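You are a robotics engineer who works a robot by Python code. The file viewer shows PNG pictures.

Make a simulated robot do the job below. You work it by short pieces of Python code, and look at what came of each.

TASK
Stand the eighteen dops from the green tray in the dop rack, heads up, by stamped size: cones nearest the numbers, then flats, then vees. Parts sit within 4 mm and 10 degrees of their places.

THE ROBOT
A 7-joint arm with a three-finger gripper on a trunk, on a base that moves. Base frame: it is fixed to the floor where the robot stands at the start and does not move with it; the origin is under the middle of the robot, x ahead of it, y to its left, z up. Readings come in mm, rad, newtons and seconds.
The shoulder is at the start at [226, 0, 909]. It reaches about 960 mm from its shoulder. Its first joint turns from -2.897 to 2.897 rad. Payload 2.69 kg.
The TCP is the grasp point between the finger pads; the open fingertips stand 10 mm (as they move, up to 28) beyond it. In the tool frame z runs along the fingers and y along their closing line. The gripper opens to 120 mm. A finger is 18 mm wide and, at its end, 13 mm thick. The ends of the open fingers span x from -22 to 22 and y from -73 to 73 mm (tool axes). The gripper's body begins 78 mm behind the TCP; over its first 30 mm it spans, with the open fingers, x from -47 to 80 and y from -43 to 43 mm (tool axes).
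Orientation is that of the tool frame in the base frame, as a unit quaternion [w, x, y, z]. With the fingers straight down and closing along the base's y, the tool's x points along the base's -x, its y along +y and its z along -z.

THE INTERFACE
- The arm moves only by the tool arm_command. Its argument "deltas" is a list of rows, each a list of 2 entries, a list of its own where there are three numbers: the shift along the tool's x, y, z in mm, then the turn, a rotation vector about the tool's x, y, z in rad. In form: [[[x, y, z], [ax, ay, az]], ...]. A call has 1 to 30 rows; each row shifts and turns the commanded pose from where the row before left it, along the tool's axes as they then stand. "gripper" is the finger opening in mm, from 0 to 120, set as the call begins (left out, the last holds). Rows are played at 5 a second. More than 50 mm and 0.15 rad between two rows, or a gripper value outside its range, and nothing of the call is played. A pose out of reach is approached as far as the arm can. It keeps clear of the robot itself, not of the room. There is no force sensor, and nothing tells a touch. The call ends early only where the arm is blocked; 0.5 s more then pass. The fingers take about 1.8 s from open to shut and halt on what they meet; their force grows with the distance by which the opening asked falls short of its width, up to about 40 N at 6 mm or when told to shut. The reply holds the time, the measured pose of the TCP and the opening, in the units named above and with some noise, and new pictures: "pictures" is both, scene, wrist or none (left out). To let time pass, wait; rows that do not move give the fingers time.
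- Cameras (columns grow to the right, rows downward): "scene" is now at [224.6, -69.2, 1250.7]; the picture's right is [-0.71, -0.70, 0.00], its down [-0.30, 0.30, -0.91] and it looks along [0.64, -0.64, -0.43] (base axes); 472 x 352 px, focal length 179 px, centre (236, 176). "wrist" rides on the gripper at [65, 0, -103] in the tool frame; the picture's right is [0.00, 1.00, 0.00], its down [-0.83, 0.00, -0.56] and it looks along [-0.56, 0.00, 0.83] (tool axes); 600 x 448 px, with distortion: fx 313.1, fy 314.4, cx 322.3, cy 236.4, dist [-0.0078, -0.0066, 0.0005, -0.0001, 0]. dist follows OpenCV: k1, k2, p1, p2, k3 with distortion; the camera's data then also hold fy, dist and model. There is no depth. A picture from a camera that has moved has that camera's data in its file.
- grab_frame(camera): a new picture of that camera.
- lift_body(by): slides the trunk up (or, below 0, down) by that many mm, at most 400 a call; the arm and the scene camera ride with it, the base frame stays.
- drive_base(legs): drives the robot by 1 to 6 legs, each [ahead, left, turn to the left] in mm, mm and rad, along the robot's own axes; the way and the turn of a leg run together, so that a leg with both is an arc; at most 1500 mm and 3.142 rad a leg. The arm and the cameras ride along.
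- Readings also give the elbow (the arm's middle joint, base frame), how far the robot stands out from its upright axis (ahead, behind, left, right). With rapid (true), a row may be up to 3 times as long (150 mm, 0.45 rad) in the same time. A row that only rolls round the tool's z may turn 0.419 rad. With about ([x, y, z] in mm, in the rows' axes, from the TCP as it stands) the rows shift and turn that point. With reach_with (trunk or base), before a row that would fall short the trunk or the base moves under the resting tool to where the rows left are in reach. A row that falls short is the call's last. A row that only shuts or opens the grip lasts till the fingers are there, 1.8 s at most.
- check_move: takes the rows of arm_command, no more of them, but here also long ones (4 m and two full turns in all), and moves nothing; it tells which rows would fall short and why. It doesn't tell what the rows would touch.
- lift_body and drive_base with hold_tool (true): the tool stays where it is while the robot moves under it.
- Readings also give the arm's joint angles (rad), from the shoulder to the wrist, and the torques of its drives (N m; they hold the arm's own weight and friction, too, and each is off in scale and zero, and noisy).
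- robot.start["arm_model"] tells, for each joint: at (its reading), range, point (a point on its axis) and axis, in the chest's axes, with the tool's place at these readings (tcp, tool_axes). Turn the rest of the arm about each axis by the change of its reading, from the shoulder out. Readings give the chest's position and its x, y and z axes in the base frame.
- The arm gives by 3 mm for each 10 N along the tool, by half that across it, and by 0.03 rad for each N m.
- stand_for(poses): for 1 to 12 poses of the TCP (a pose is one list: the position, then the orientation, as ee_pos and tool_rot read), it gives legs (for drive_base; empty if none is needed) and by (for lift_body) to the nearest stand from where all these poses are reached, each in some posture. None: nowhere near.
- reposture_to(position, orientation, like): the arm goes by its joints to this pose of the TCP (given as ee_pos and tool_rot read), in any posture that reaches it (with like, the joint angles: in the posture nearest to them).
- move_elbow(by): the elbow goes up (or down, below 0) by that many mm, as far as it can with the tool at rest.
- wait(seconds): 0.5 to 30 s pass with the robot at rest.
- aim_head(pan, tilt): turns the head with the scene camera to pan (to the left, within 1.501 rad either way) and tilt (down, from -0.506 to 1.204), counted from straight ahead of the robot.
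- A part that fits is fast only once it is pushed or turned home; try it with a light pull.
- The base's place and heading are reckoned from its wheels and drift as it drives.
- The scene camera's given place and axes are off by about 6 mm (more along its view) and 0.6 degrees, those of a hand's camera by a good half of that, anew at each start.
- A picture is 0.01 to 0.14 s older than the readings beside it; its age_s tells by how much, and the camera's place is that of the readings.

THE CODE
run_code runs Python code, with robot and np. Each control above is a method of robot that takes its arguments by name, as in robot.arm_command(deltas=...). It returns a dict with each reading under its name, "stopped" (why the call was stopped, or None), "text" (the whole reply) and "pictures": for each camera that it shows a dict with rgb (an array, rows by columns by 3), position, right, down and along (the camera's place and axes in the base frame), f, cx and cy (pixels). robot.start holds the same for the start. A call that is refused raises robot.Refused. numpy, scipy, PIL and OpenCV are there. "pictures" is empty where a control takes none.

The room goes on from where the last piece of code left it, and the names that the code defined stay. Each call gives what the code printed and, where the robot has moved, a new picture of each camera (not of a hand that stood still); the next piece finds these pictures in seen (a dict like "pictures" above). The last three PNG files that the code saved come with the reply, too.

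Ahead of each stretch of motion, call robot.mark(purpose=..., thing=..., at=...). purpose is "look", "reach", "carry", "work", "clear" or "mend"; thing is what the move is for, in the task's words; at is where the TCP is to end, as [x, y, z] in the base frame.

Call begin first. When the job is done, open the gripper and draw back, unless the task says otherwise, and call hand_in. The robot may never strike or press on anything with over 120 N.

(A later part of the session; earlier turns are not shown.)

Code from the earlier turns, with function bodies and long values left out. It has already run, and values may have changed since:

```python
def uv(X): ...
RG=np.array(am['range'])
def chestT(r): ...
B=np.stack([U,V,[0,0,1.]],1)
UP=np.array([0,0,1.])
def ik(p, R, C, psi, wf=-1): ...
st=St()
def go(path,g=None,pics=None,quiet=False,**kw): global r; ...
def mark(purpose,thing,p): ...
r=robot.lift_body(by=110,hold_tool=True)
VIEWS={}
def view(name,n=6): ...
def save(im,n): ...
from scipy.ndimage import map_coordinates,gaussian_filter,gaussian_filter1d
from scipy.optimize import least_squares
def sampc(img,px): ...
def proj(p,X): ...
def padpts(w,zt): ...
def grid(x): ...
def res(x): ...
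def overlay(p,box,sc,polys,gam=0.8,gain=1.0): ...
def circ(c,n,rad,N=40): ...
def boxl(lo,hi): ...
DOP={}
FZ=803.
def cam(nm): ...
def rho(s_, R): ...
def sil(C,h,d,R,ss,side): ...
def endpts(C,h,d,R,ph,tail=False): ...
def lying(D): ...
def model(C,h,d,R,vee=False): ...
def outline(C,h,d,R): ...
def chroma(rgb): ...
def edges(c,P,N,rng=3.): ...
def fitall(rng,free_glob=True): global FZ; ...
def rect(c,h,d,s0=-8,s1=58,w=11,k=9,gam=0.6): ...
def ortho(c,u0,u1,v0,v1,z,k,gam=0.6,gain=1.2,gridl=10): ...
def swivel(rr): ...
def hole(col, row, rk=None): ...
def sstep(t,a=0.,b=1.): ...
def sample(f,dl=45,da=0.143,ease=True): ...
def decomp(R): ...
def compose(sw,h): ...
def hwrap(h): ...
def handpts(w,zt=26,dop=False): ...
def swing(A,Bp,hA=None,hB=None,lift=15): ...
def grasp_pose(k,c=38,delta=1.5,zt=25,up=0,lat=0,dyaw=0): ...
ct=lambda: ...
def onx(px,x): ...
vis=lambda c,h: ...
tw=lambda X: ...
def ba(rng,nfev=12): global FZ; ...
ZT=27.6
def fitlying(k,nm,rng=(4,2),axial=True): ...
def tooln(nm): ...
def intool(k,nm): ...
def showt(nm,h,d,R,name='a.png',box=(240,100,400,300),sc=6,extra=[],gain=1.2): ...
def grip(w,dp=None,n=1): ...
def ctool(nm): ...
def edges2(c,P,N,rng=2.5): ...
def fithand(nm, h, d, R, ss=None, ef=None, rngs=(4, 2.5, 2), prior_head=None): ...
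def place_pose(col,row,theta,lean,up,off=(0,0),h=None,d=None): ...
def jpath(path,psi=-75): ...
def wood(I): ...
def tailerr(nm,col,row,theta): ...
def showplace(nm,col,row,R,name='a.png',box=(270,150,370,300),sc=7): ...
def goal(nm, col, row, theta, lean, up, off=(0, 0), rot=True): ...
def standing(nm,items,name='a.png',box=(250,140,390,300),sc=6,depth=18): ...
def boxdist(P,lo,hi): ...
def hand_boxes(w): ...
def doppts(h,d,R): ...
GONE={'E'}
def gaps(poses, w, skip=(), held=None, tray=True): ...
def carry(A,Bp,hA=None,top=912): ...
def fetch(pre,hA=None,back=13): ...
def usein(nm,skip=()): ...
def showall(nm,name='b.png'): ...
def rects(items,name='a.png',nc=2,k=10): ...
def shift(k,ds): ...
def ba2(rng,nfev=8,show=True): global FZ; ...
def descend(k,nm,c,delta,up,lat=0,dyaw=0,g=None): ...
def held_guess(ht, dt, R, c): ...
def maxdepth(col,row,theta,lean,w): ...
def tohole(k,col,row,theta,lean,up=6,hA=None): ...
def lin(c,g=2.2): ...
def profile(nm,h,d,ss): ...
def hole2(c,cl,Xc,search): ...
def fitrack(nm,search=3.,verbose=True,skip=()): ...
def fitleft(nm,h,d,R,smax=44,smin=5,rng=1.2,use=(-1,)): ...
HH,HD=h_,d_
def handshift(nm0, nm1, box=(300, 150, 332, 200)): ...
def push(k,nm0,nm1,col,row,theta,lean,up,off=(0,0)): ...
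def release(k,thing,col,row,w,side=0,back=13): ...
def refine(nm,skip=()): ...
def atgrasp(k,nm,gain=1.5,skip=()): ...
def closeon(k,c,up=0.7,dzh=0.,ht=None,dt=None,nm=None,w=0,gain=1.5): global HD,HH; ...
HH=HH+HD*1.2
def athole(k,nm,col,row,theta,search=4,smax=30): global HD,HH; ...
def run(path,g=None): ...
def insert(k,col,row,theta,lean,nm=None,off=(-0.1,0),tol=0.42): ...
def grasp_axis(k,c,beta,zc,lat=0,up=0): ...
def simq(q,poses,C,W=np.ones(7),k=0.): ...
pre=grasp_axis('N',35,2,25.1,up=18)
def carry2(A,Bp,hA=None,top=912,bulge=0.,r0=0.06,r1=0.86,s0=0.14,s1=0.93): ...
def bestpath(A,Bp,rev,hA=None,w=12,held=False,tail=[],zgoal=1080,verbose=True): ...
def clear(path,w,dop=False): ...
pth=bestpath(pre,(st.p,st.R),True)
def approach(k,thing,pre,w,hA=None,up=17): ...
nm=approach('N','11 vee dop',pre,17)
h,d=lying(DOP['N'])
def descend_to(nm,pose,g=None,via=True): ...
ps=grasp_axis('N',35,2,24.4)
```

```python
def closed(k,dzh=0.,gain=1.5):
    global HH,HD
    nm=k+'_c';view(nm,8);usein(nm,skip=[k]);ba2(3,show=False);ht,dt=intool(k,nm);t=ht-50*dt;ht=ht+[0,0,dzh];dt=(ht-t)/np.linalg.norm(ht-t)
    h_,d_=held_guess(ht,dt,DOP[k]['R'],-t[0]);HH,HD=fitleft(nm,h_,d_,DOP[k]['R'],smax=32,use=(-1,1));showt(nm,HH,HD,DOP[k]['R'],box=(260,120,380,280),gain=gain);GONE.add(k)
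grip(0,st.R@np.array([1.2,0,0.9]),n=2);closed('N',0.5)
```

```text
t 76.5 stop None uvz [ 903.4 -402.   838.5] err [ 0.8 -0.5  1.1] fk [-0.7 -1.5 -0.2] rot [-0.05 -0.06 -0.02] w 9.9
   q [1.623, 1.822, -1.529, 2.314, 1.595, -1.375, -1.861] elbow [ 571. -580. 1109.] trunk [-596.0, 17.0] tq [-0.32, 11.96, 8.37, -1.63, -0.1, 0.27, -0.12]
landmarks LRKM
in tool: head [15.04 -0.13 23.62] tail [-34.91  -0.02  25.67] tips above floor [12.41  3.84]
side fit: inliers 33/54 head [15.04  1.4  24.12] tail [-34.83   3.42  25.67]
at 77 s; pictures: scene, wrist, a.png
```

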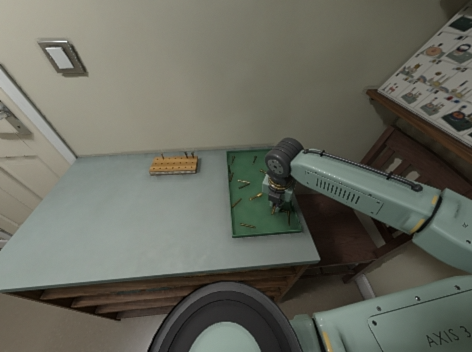

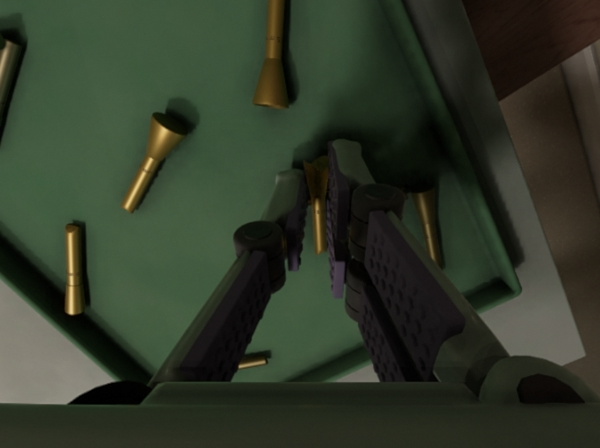

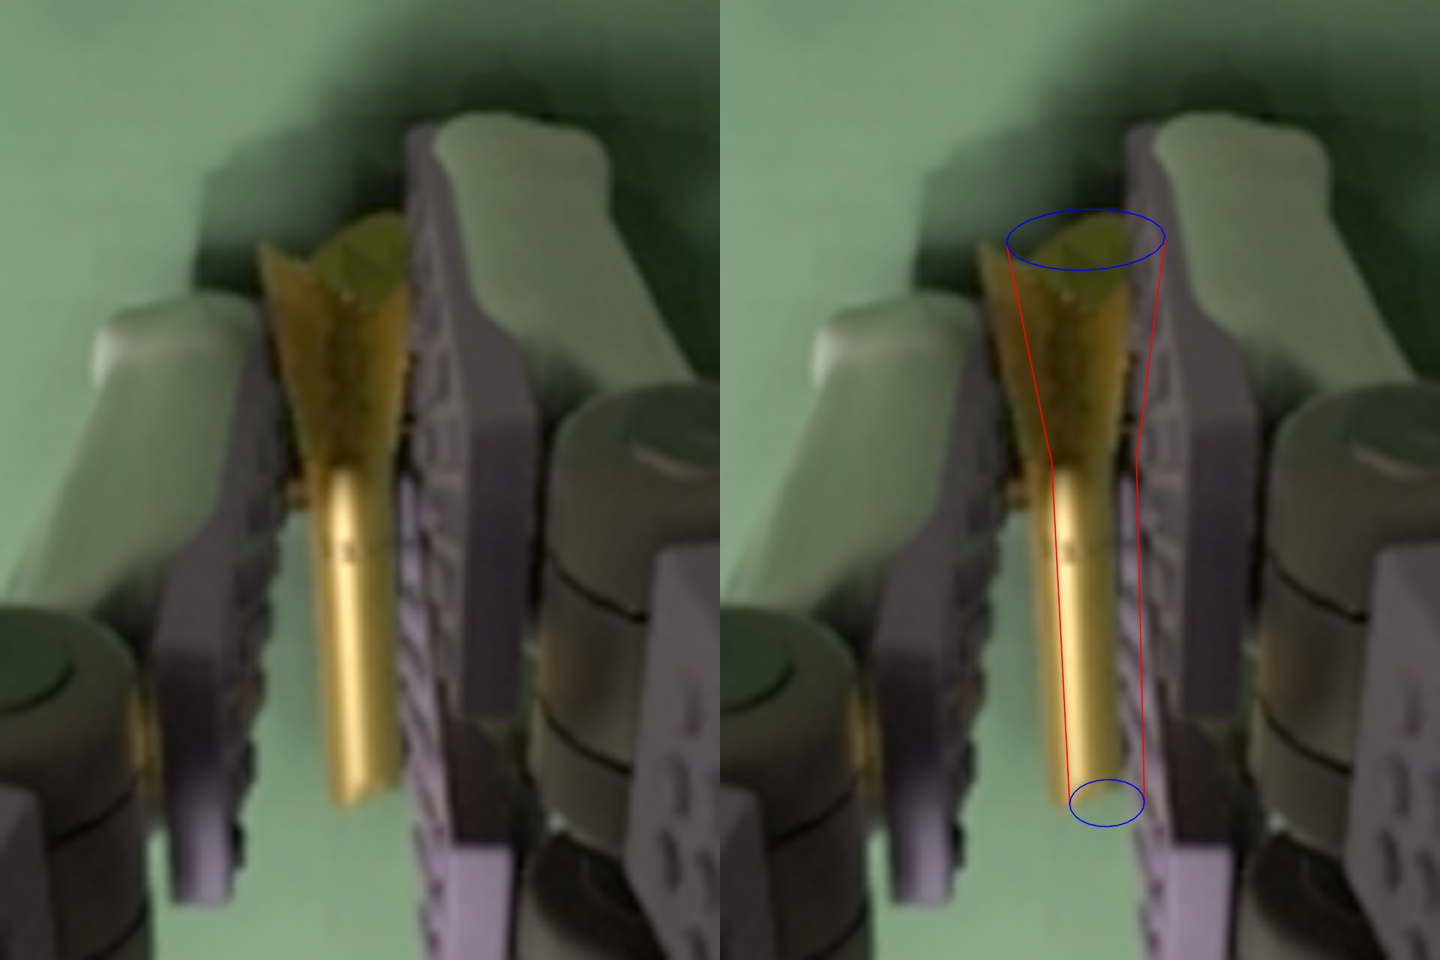

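```python
def fitleft(nm,h,d,R,smax=32,smin=6,rng=1.3,use=(-1,),verbose=True):
    c=ctool(nm);IM=[np.log(c['rgb']+15.)*40,np.log(c['rgb']+15.)*40,lin(c)['rgb']];t=h-50*d;h=h.copy()
    for it,rg in enumerate((rng,0.6,0.4)):
        d=(h-t)/np.linalg.norm(h-t);ss=np.arange(smin,smax,1.);ys=np.arange(-rg-1,rg+1.01,0.04);S_=[];E_=[]
        for sg in use:
            P=np.array([max((sil(c['position'],h,d,R,np.array([50-s_]),q)[0][0] for q in(1,-1)),key=lambda X:sg*X[1]) for s_ in ss])
            I=sampc(IM[it],proj(c,(P[:,None]+ys[None,:,None]*np.array([0,1,0.])).reshape(-1,3))).reshape(len(ss),-1,3)
            if it<2:I=I-0.6*I.mean(2,keepdims=True)
            G=np.linalg.norm(gaussian_filter1d(I,4,axis=1,order=1),axis=2);G[:,np.abs(ys)>rg]=0;w=np.clip(G-0.7*G.max(1,keepdims=True),0,None)
            S_+=list(ss);E_+=list((w*ys).sum(1)/(w.sum(1)+1e-9))
        S_,E_=np.array(S_),np.array(E_)
        so=least_squares(lambda x:np.r_[(x[0]+(x[1]-x[0])*S_/50-E_)/0.12,(x[1]-x[0])/0.4],[np.median(E_)]*2,loss='cauchy');t[1]+=so.x[0];h[1]+=so.x[1]
    if verbose:print('side fit: inliers %d/%d'%((np.abs(so.fun[:-1])<1.5).sum(),len(S_)),'head',h.round(2),'tail',t.round(2))
    return h,(h-t)/np.linalg.norm(h-t)
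def sethand(dx=0,hy=None,ty=None,dzh=0,dzt=0):
    global HH,HD
    h=HH+HD*dx;t=h-50*HD
    if hy is not None:h[1]=hy
    if ty is not None:t[1]=ty
    h[2]+=dzh;t[2]+=dzt;HH,HD=h,(h-t)/np.linalg.norm(h-t)
sethand(1.1,-0.6,1.6);HH,HD=fitleft('N_c',HH,HD,5.5,use=(-1,1));showt('N_c',HH,HD,5.5,box=(260,120,380,280),gain=1.5)
def angles(col,row,lean,wo,ths=(-25,-20,-15,-10,-5,0,10)):
    for th in ths:
        ps=[place_pose(col,row,th,lean,u_) for u_ in(7,0,-9)];print(th,gaps(ps,r['width']),gaps(ps[-1:],wo),'q6 %.2f'%ik(*ps[-1],chestT(r),np.radians(-70))[5])
angles(2,2,3,15)
```

```text
side fit: inliers 36/52 head [16.14 -0.4  24.09] tail [-33.79   1.78  25.64]
-25 {'hole15': 1.1} {'hole15': -0.7} q6 -1.90
-20 {'hole15': 0.7} {'hole15': -1.6} q6 -1.84
-15 {'hole15': 0.8} {'hole15': -1.7} q6 -1.77
-10 {'hole15': 1.3} {'hole15': -1.3} q6 -1.69
-5 {'hole15': 1.5} {'hole15': -1.1} q6 -1.60
0 {'hole15': 1.5} {'hole15': -1.0} q6 -1.50
10 {'hole15': 1.0} {'hole15': -1.6} q6 -1.28
at 77 s; pictures: a.png
```

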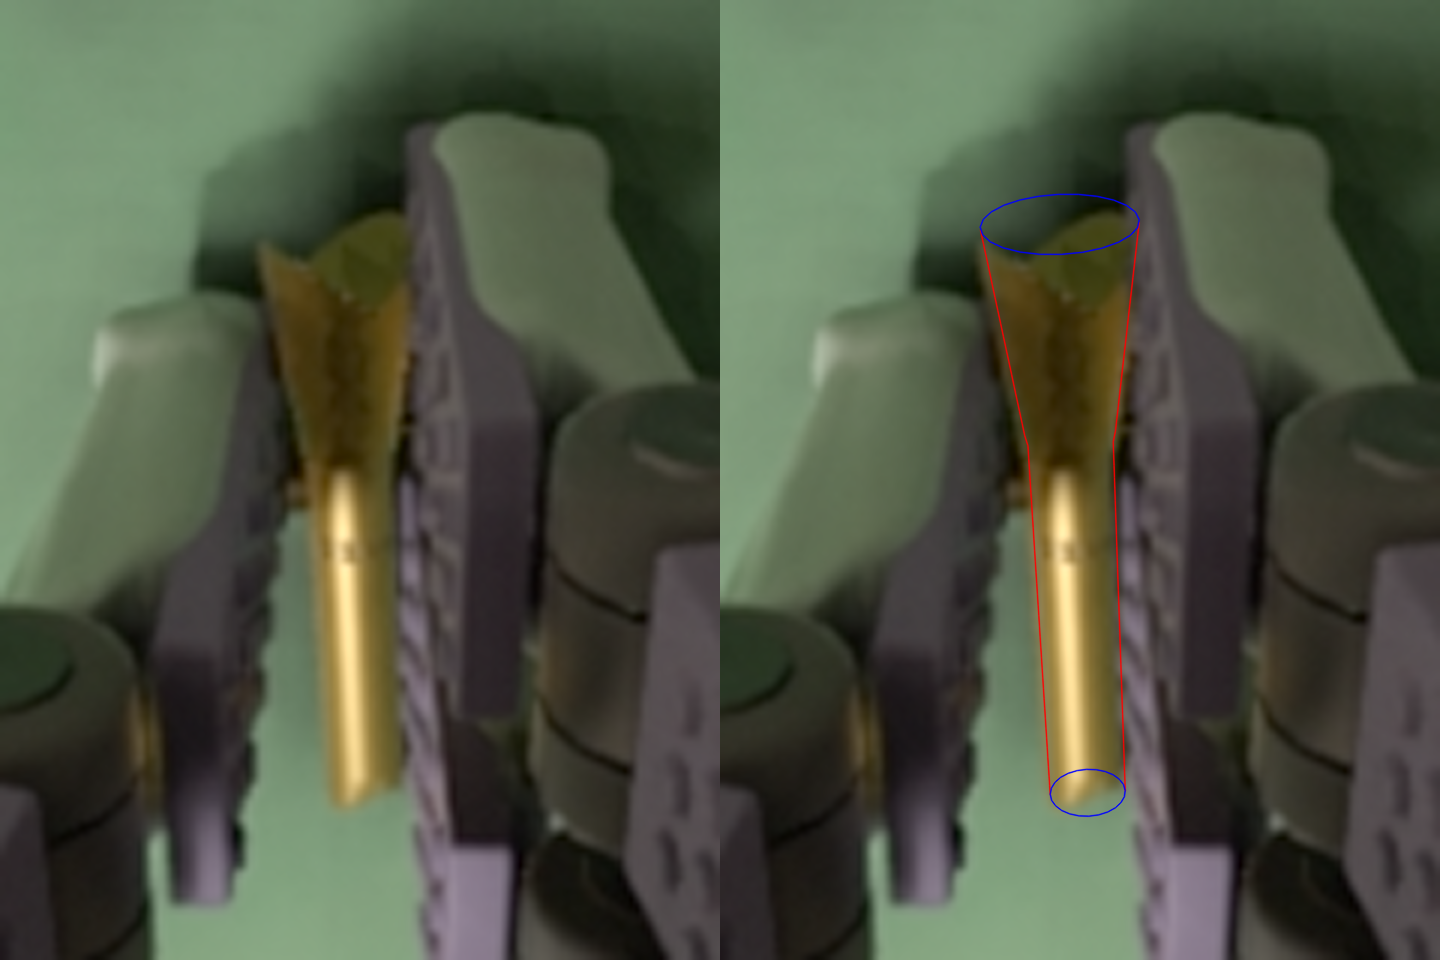

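```python
def tohole(k,thing,col,row,theta,lean,up=6.5,hA=None,mingap=0.3):
    w=r['width'];tg=place_pose(col,row,theta,lean,up);md=maxdepth(col,row,theta,lean,w);fin=place_pose(col,row,theta,lean,-min(md-1.5,10.5))
    path=bestpath((st.p,st.R),tg,False,hA,tail=[fin]);z=clear(path+[fin],w,True);gp=gaps([(st.p,st.R)]+path[1:]+[fin],w,held=True,tray=False);print('max depth %.1f'%md,gp)
    assert min(list(gp.values())+[9])>mingap and z[-1]>807
    mark('carry',thing,fin[0]);run(path);return athole(k,k+'_h',col,row,theta)
e=tohole('N','11 vee dop',2,2,-3,3)
```

```text
path: bulge 0 (0.06, 0.86, 0.14, 0.93) rows 14 elbow z 1058..1148 end 1058 joint margin 0.21 [ 0.42  1.73 -2.09  1.99  0.03 -1.56 -0.99]
lowest z: mid 862 end [852. 836. 827. 811.]  max u 1187
max depth 10.8 {'hole15': 0.8}
t 79.7 stop None uvz [1158.3  -48.4  869.9] err [-0.7  0.4  1.5] fk [0.4 1.5 2.6] rot [-0.17  0.07  0.24] w 9.9
   q [0.456, 1.716, -2.021, 2.012, 0.028, -1.566, -1.054] elbow [ 884. -354. 1054.] trunk [-596.0, 17.0] tq [0.02, 17.69, 10.39, -0.81, -1.57, -0.73, -0.11]
rack [1153.9   -23.95  825.57] yaw -2.12 holes [2, 3, 9, 10, 12, 13, 16, 18, 20] rms 0.04 sd [0.08 0.07 0.12]
side fit: inliers 24/24 head [16.14 -0.55 24.09] tail [-33.79   1.73  25.64]
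tail - hole: fwd -1.40 right -1.60 up 9.05   lean fwd 2.9 right 0.0
at 80 s; pictures: scene, wrist, a.png
```

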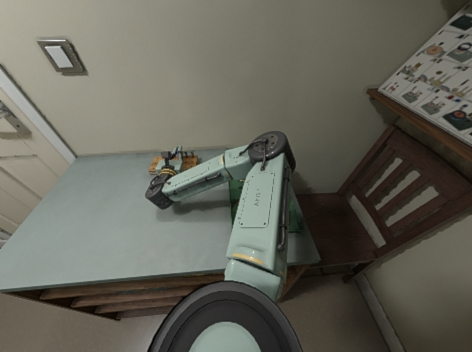

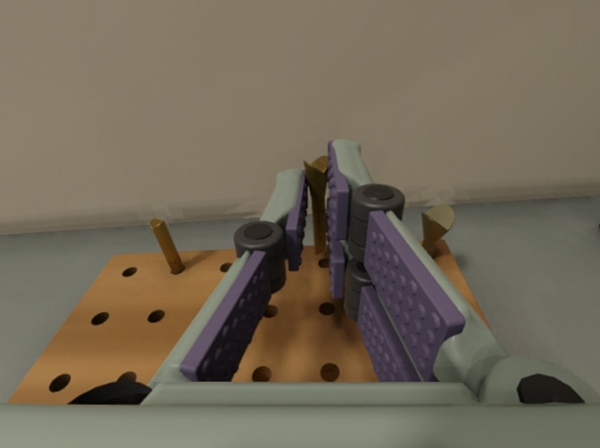

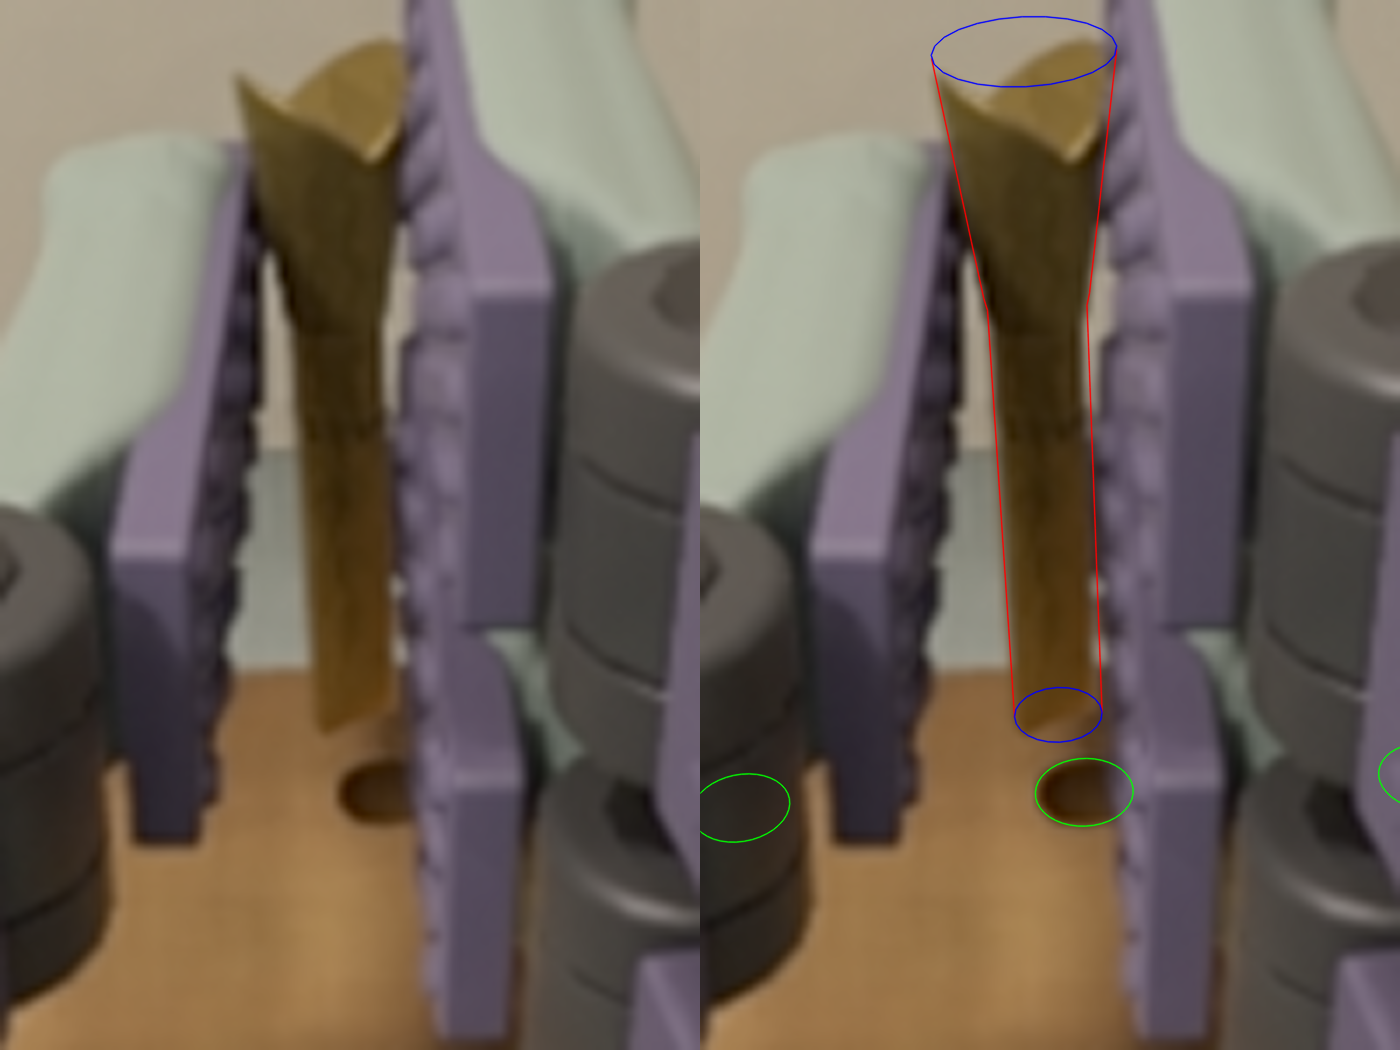

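```python
print(insert('N',2,2,-3,3,off=(0.2,0.15)))
```

```text
tail - hole: fwd 0.40 right 1.89 up 0.96   lean fwd 3.0 right -0.0
tail - hole: fwd -0.09 right -0.41 up -0.54   lean fwd 3.1 right -0.1
tail - hole: fwd 0.22 right 0.33 up -0.77   lean fwd 3.1 right -0.0
t 81.9 stop None uvz [1161.   -49.6  859. ] err [ 0.4 -0.2  1.5] fk [ 1.3 -0.4  1.1] rot [-0.17 -0.09  0.2 ] w 9.9
   q [0.454, 1.696, -2.039, 1.995, 0.009, -1.559, -1.045] elbow [ 882. -357. 1047.] trunk [-596.0, 17.0] tq [0.08, 18.07, 10.11, -1.18, -1.69, -0.76, -0.06]
rack [1154.87  -23.61  825.58] yaw -1.80 holes [2, 3, 5, 6, 9, 11, 12, 13, 18, 20] rms 0.05 sd [0.06 0.04 0.1 ]
tail - hole: fwd 0.15 right 0.59 up -2.64   lean fwd 3.1 right 0.0
head shift px (0.0, 0.0, 1.0)
CHECK
False
at 82 s; pictures: scene, wrist, a.png
```

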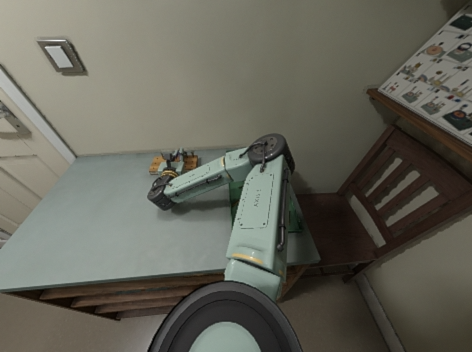

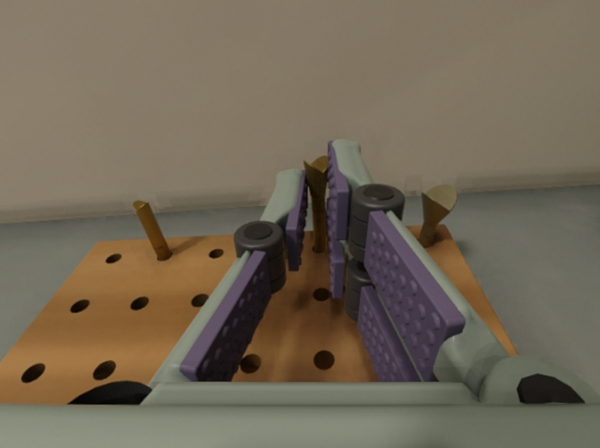

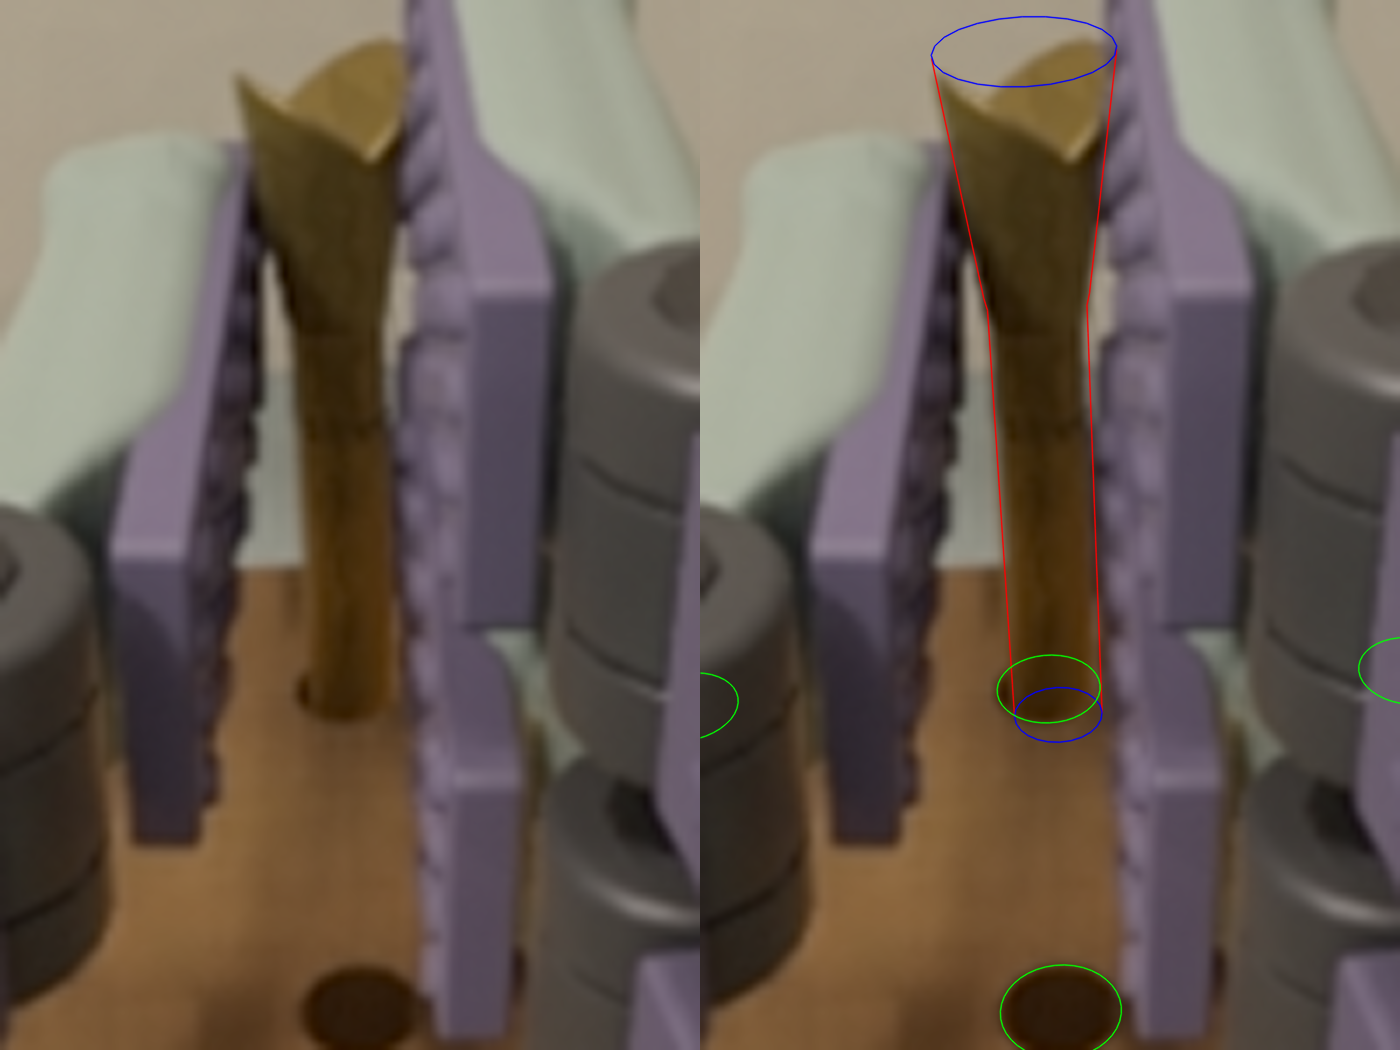

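```python
e=push('N','N_i','N_j',2,2,-3,3,-9,off=(-0.1,0));showplace('N_j',2,2,5.5)
```

```text
t 82.7 stop None uvz [1159.9  -49.5  852.4] err [-0.5 -0.7  1.3] fk [ 0.6  0.3 -0.2] rot [-0.07  0.01  0.14] w 9.9
   q [0.447, 1.682, -2.051, 1.988, -0.005, -1.564, -1.038] elbow [ 886. -353. 1040.] trunk [-596.0, 17.0] tq [0.07, 17.99, 10.06, -0.16, -1.48, -0.64, -0.11]
rack [1155.02  -23.6   825.75] yaw -1.60 holes [2, 3, 5, 6, 7, 9, 11, 12, 13, 18, 20] rms 0.03 sd [0.05 0.03 0.07]
tail - hole: fwd -1.14 right 0.08 up -9.93   lean fwd 3.0 right -0.0
head shift px (0.0, 0.0, 1.0)
at 83 s; pictures: scene, wrist, a.png
```

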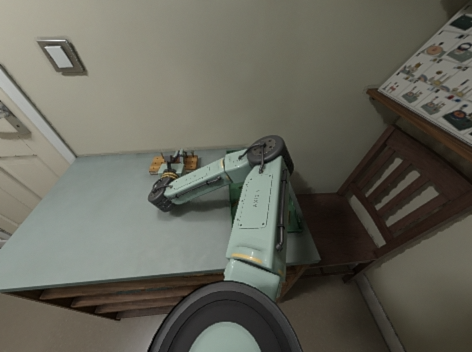

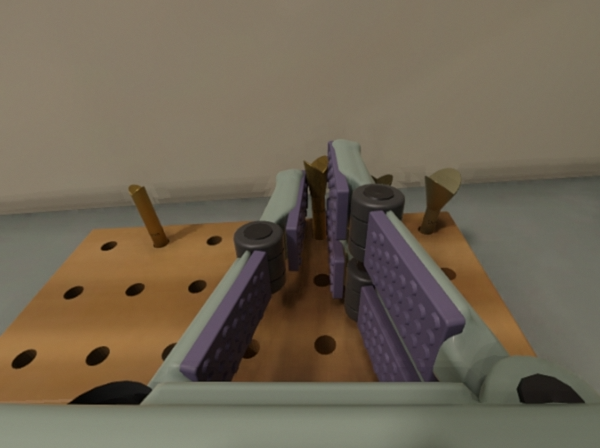

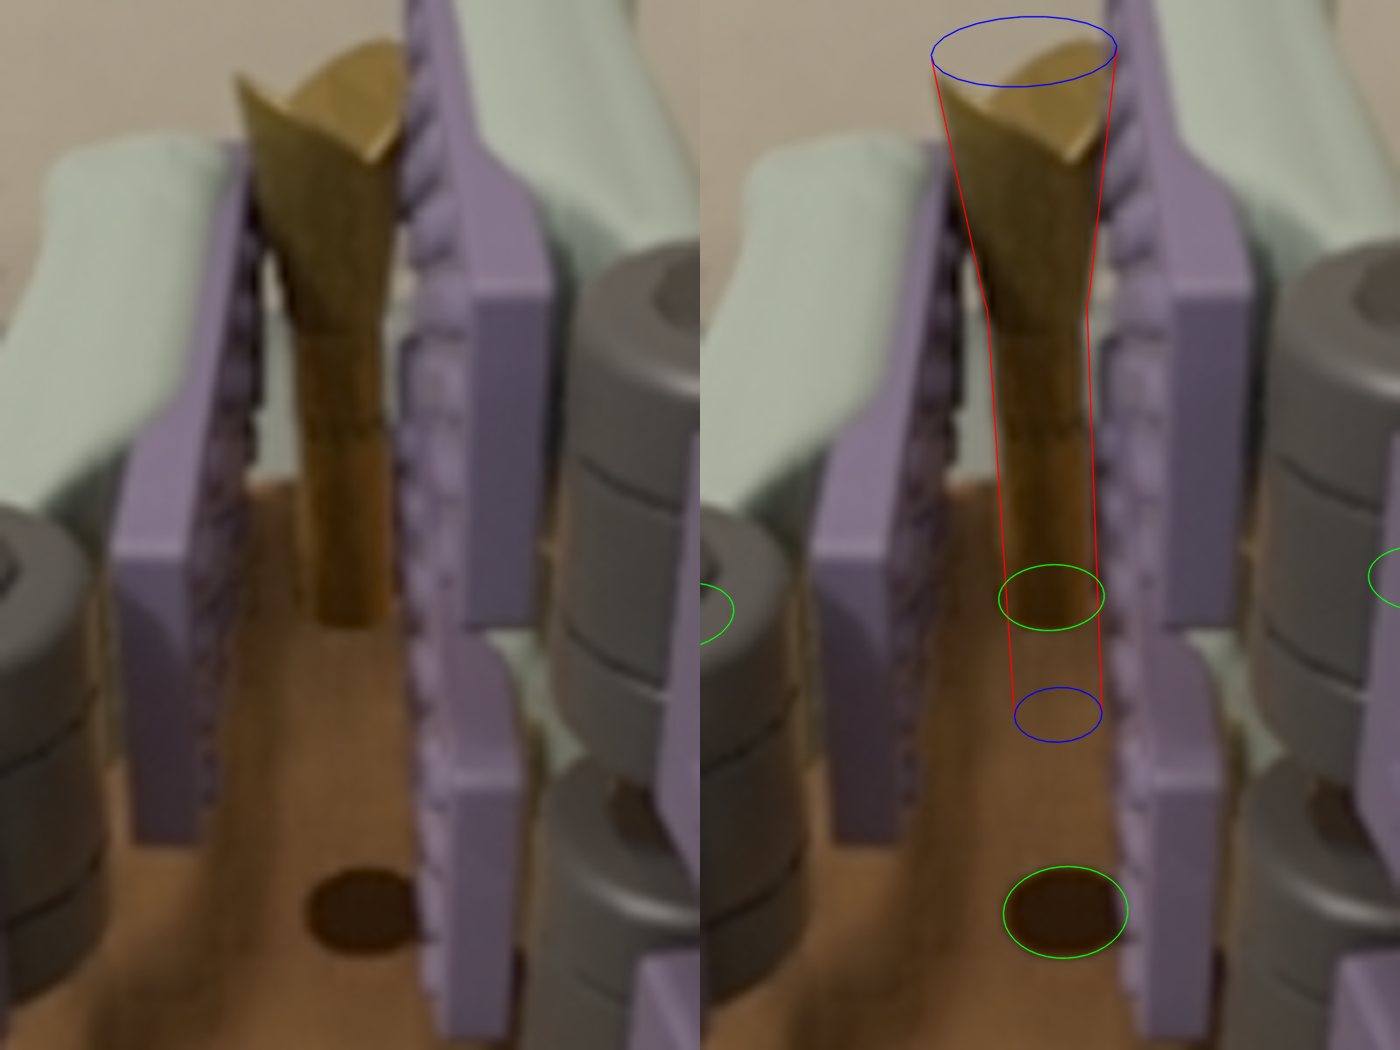

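```python
release('N','11 vee dop',2,2,14.5,side=-1.5)
save(np.hstack([ortho(cam(nm),800,930,-480,-400,FZ,6) for nm in('N_c','N_pre','v3')]),'b.png')
h,d=lying(DOP['R']);print(uv(h),uv(h-50*d));h,d=lying(DOP['O']);print(uv(h),uv(h-50*d))
for c_ in(8,12,16,20,34):print(c_,gaps([grasp_pose('R',c_,0,ZT,1)],11 if c_<20 else 14))
print('O',gaps([grasp_pose('O',37,0,ZT,1)],12))
```

```text
t 84.4 stop None uvz [1139.4  -47.5  875.6] err [ 0.9 -1.4  0.5] fk [ 1.3 -0.  -0.8] rot [-0.07  0.01  0.14] w 14.9
   q [0.457, 1.719, -2.016, 2.066, 0.037, -1.616, -1.056] elbow [ 880. -354. 1060.] trunk [-596.0, 17.0] tq [-0.49, 17.07, 9.26, -0.53, -1.63, -0.66, -0.01]
rack [1154.87  -25.    825.  ] yaw -1.68 holes [2, 3, 5, 6, 9, 10, 12, 13, 20] rms 0.05 sd [0.07 0.05 0.1 ]
[[ 881.253 -446.429  807.886]] [[ 832.844 -434.134  805.561]]
[[ 882.924 -440.02   806.14 ]] [[ 904.985 -395.154  805.564]]
8 {'R': 2.3, 'wallR': 2.6, 'wallF': 2.7}
12 {'R': 2.1, 'wallR': 1.7, 'wallF': 6.6}
16 {'R': 1.6, 'wallR': 0.8, 'wallF': 10.5}
20 {'R': 2.6, 'wallR': 0.0}
34 {'O': 3.3, 'R': 1.5, 'wallR': 0.0}
O {'O': 2.3, 'R': -4.3}
at 84 s; pictures: scene, wrist, a.png, b.png
```

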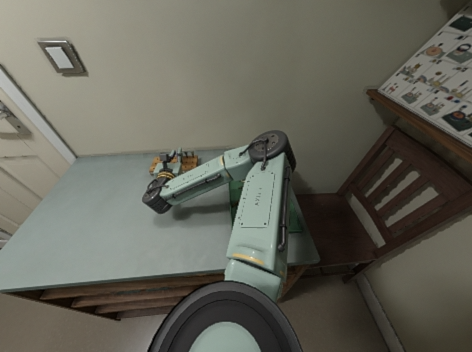

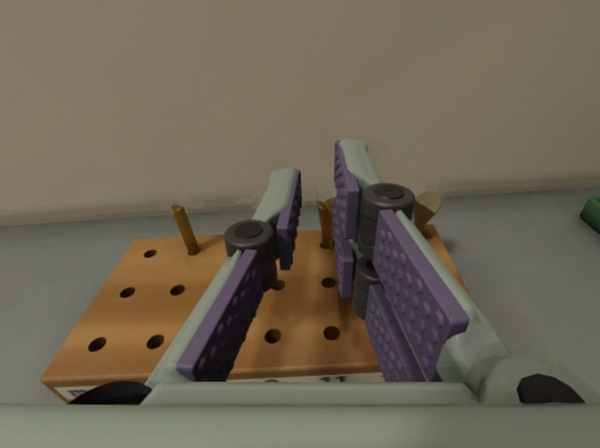

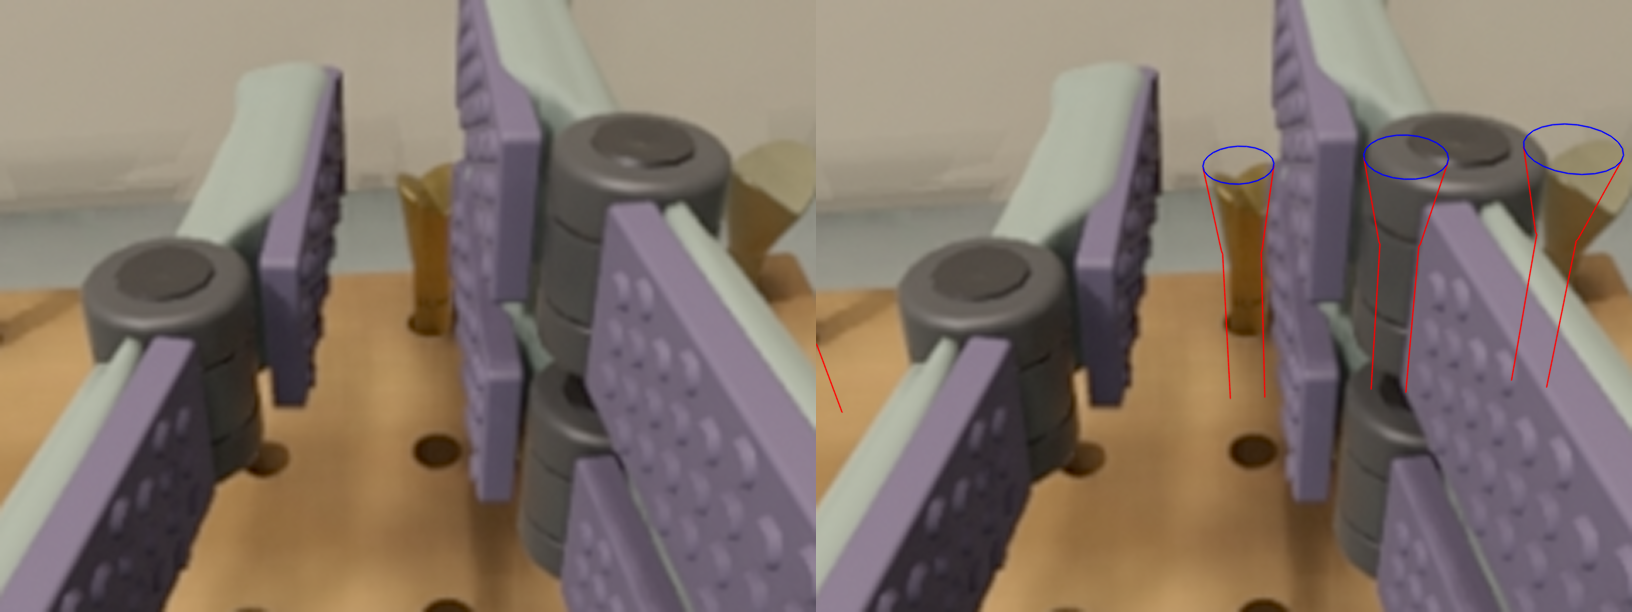

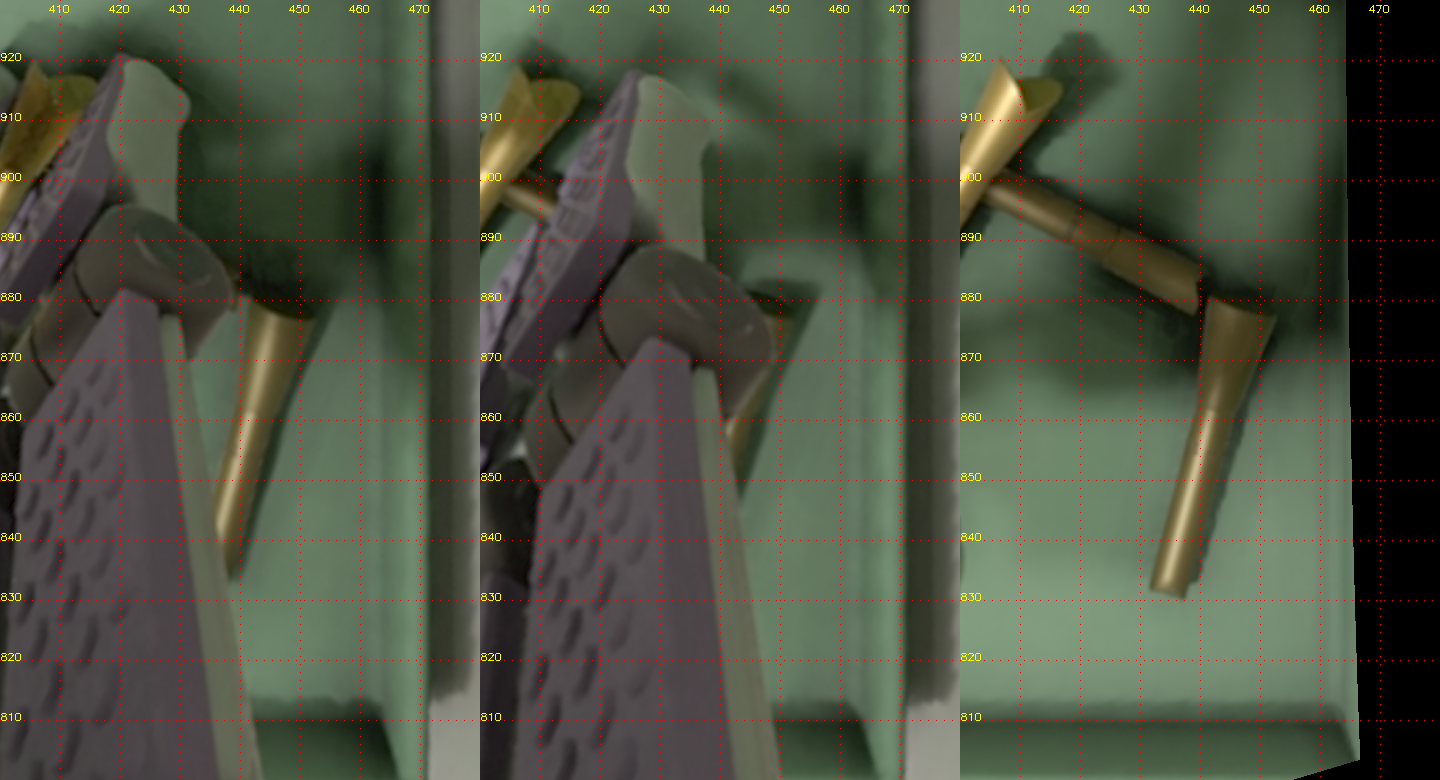

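```python
nm=approach('R','11 flat dop',grasp_pose('R',11,0,ZT,18),11);refine(nm);showall(nm);rects([('R',nm),('O',nm)])
```

```text
path: bulge 0 (0.06, 0.86, 0.14, 0.93) rows 15 elbow z 1059..1134 end 1091 joint margin 0.16 [ 1.78  1.76 -1.47  2.27  1.79 -1.53 -2.38]
lowest z: mid 876 end [876. 868. 839. 822.]  max u 1167
{'R': 10.9, 'wallR': 4.8, 'wallF': 7.1}
t 87.9 stop None uvz [ 840.8 -438.9  846.6] err [-2.6 -2.1 -1.4] fk [-1.9 -2.4 -0.8] rot [ 0.18 -0.18 -0.13] w 11.6
   q [1.784, 1.77, -1.47, 2.267, 1.791, -1.52, -2.395] elbow [ 510. -582. 1096.] trunk [-596.0, 17.0] tq [-1.31, 13.77, 9.36, -1.51, -0.15, 0.03, 0.0]
landmarks ORQ
FZ 802.39 he [-3.78  1.26  0.98] [-0.02  0.46 -0.22]
view fix [ 0.47 -0.73  0.02]
at 88 s; pictures: scene, wrist, b.png, a.png
```

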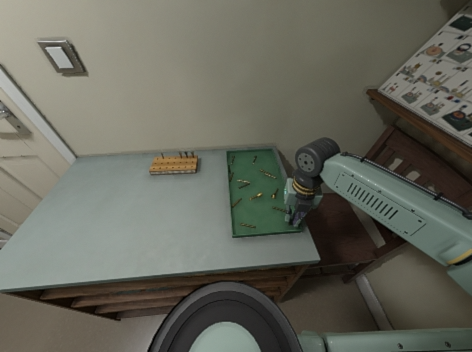

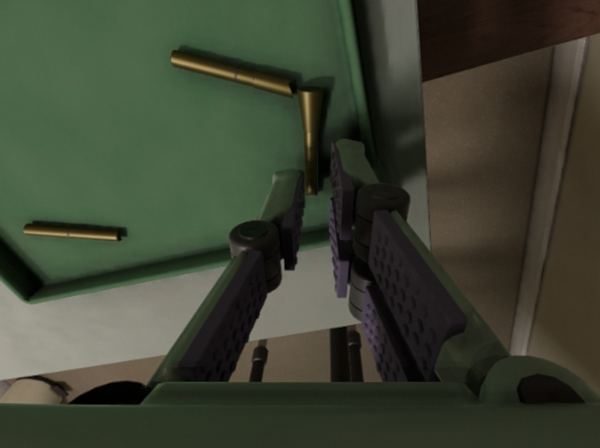

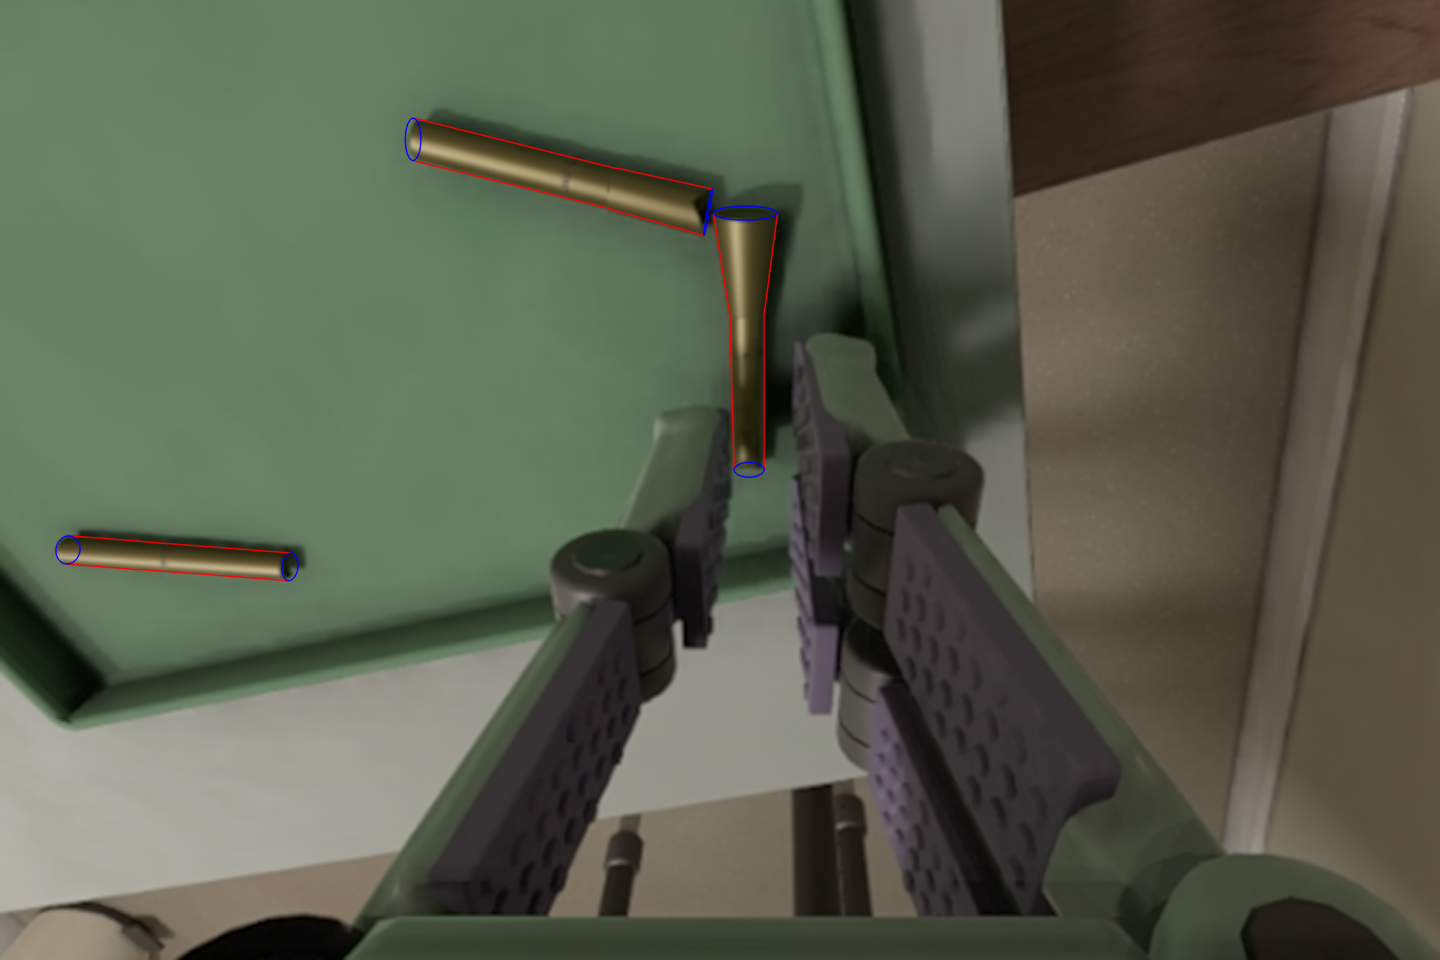

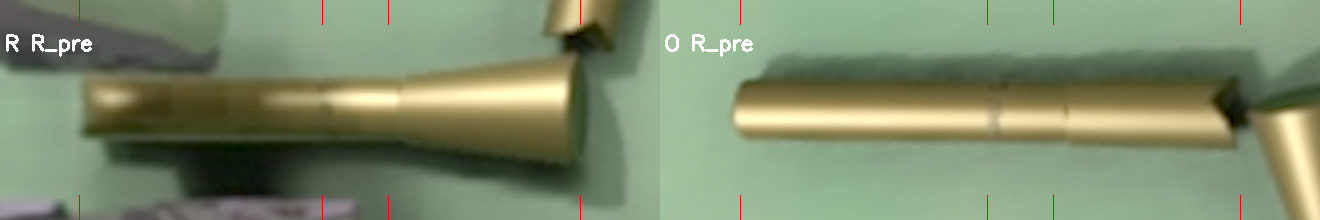

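```python
def descend_to(nm,pose,g=None,via=5,gain=0.85):
    pt,Rt=tooln(nm);cp,cR=VIEWS[nm]['cmd'];p,R=pose;Rn=R@Rt.T@cR;tp=p+(cp-pt)*[gain,gain,0.5]
    path=[(tp+UP*via,Rn),(tp,Rn)]
    if np.linalg.norm((tp-cp)[:2])>2:path=[(np.r_[tp[:2],max(cp[2]-3,tp[2]+via+1)],Rn)]+path
    go(path,g=g)
descend_to('R_pre',grasp_pose('R',11,0,ZT,0.2,lat=-0.3));ht,dt=atgrasp('R','R_g')
```

```text
t 88.9 stop None uvz [ 844.4 -434.7  830.6] err [-0.5 -0.5 -0.1] fk [-1.2 -0.7  0.2] rot [ 0.15 -0.15 -0.13] w 11.6
   q [1.768, 1.749, -1.508, 2.279, 1.747, -1.503, -2.37] elbow [ 514. -586. 1084.] trunk [-596.0, 17.0] tq [-0.75, 13.23, 7.93, -1.06, 0.31, -0.05, -0.09]
landmarks ORQ
in tool: head [38.82  2.19 23.23] tail [-11.13   2.21  25.56] tips above floor [1.13 1.14]
at 89 s; pictures: scene, wrist, a.png
```

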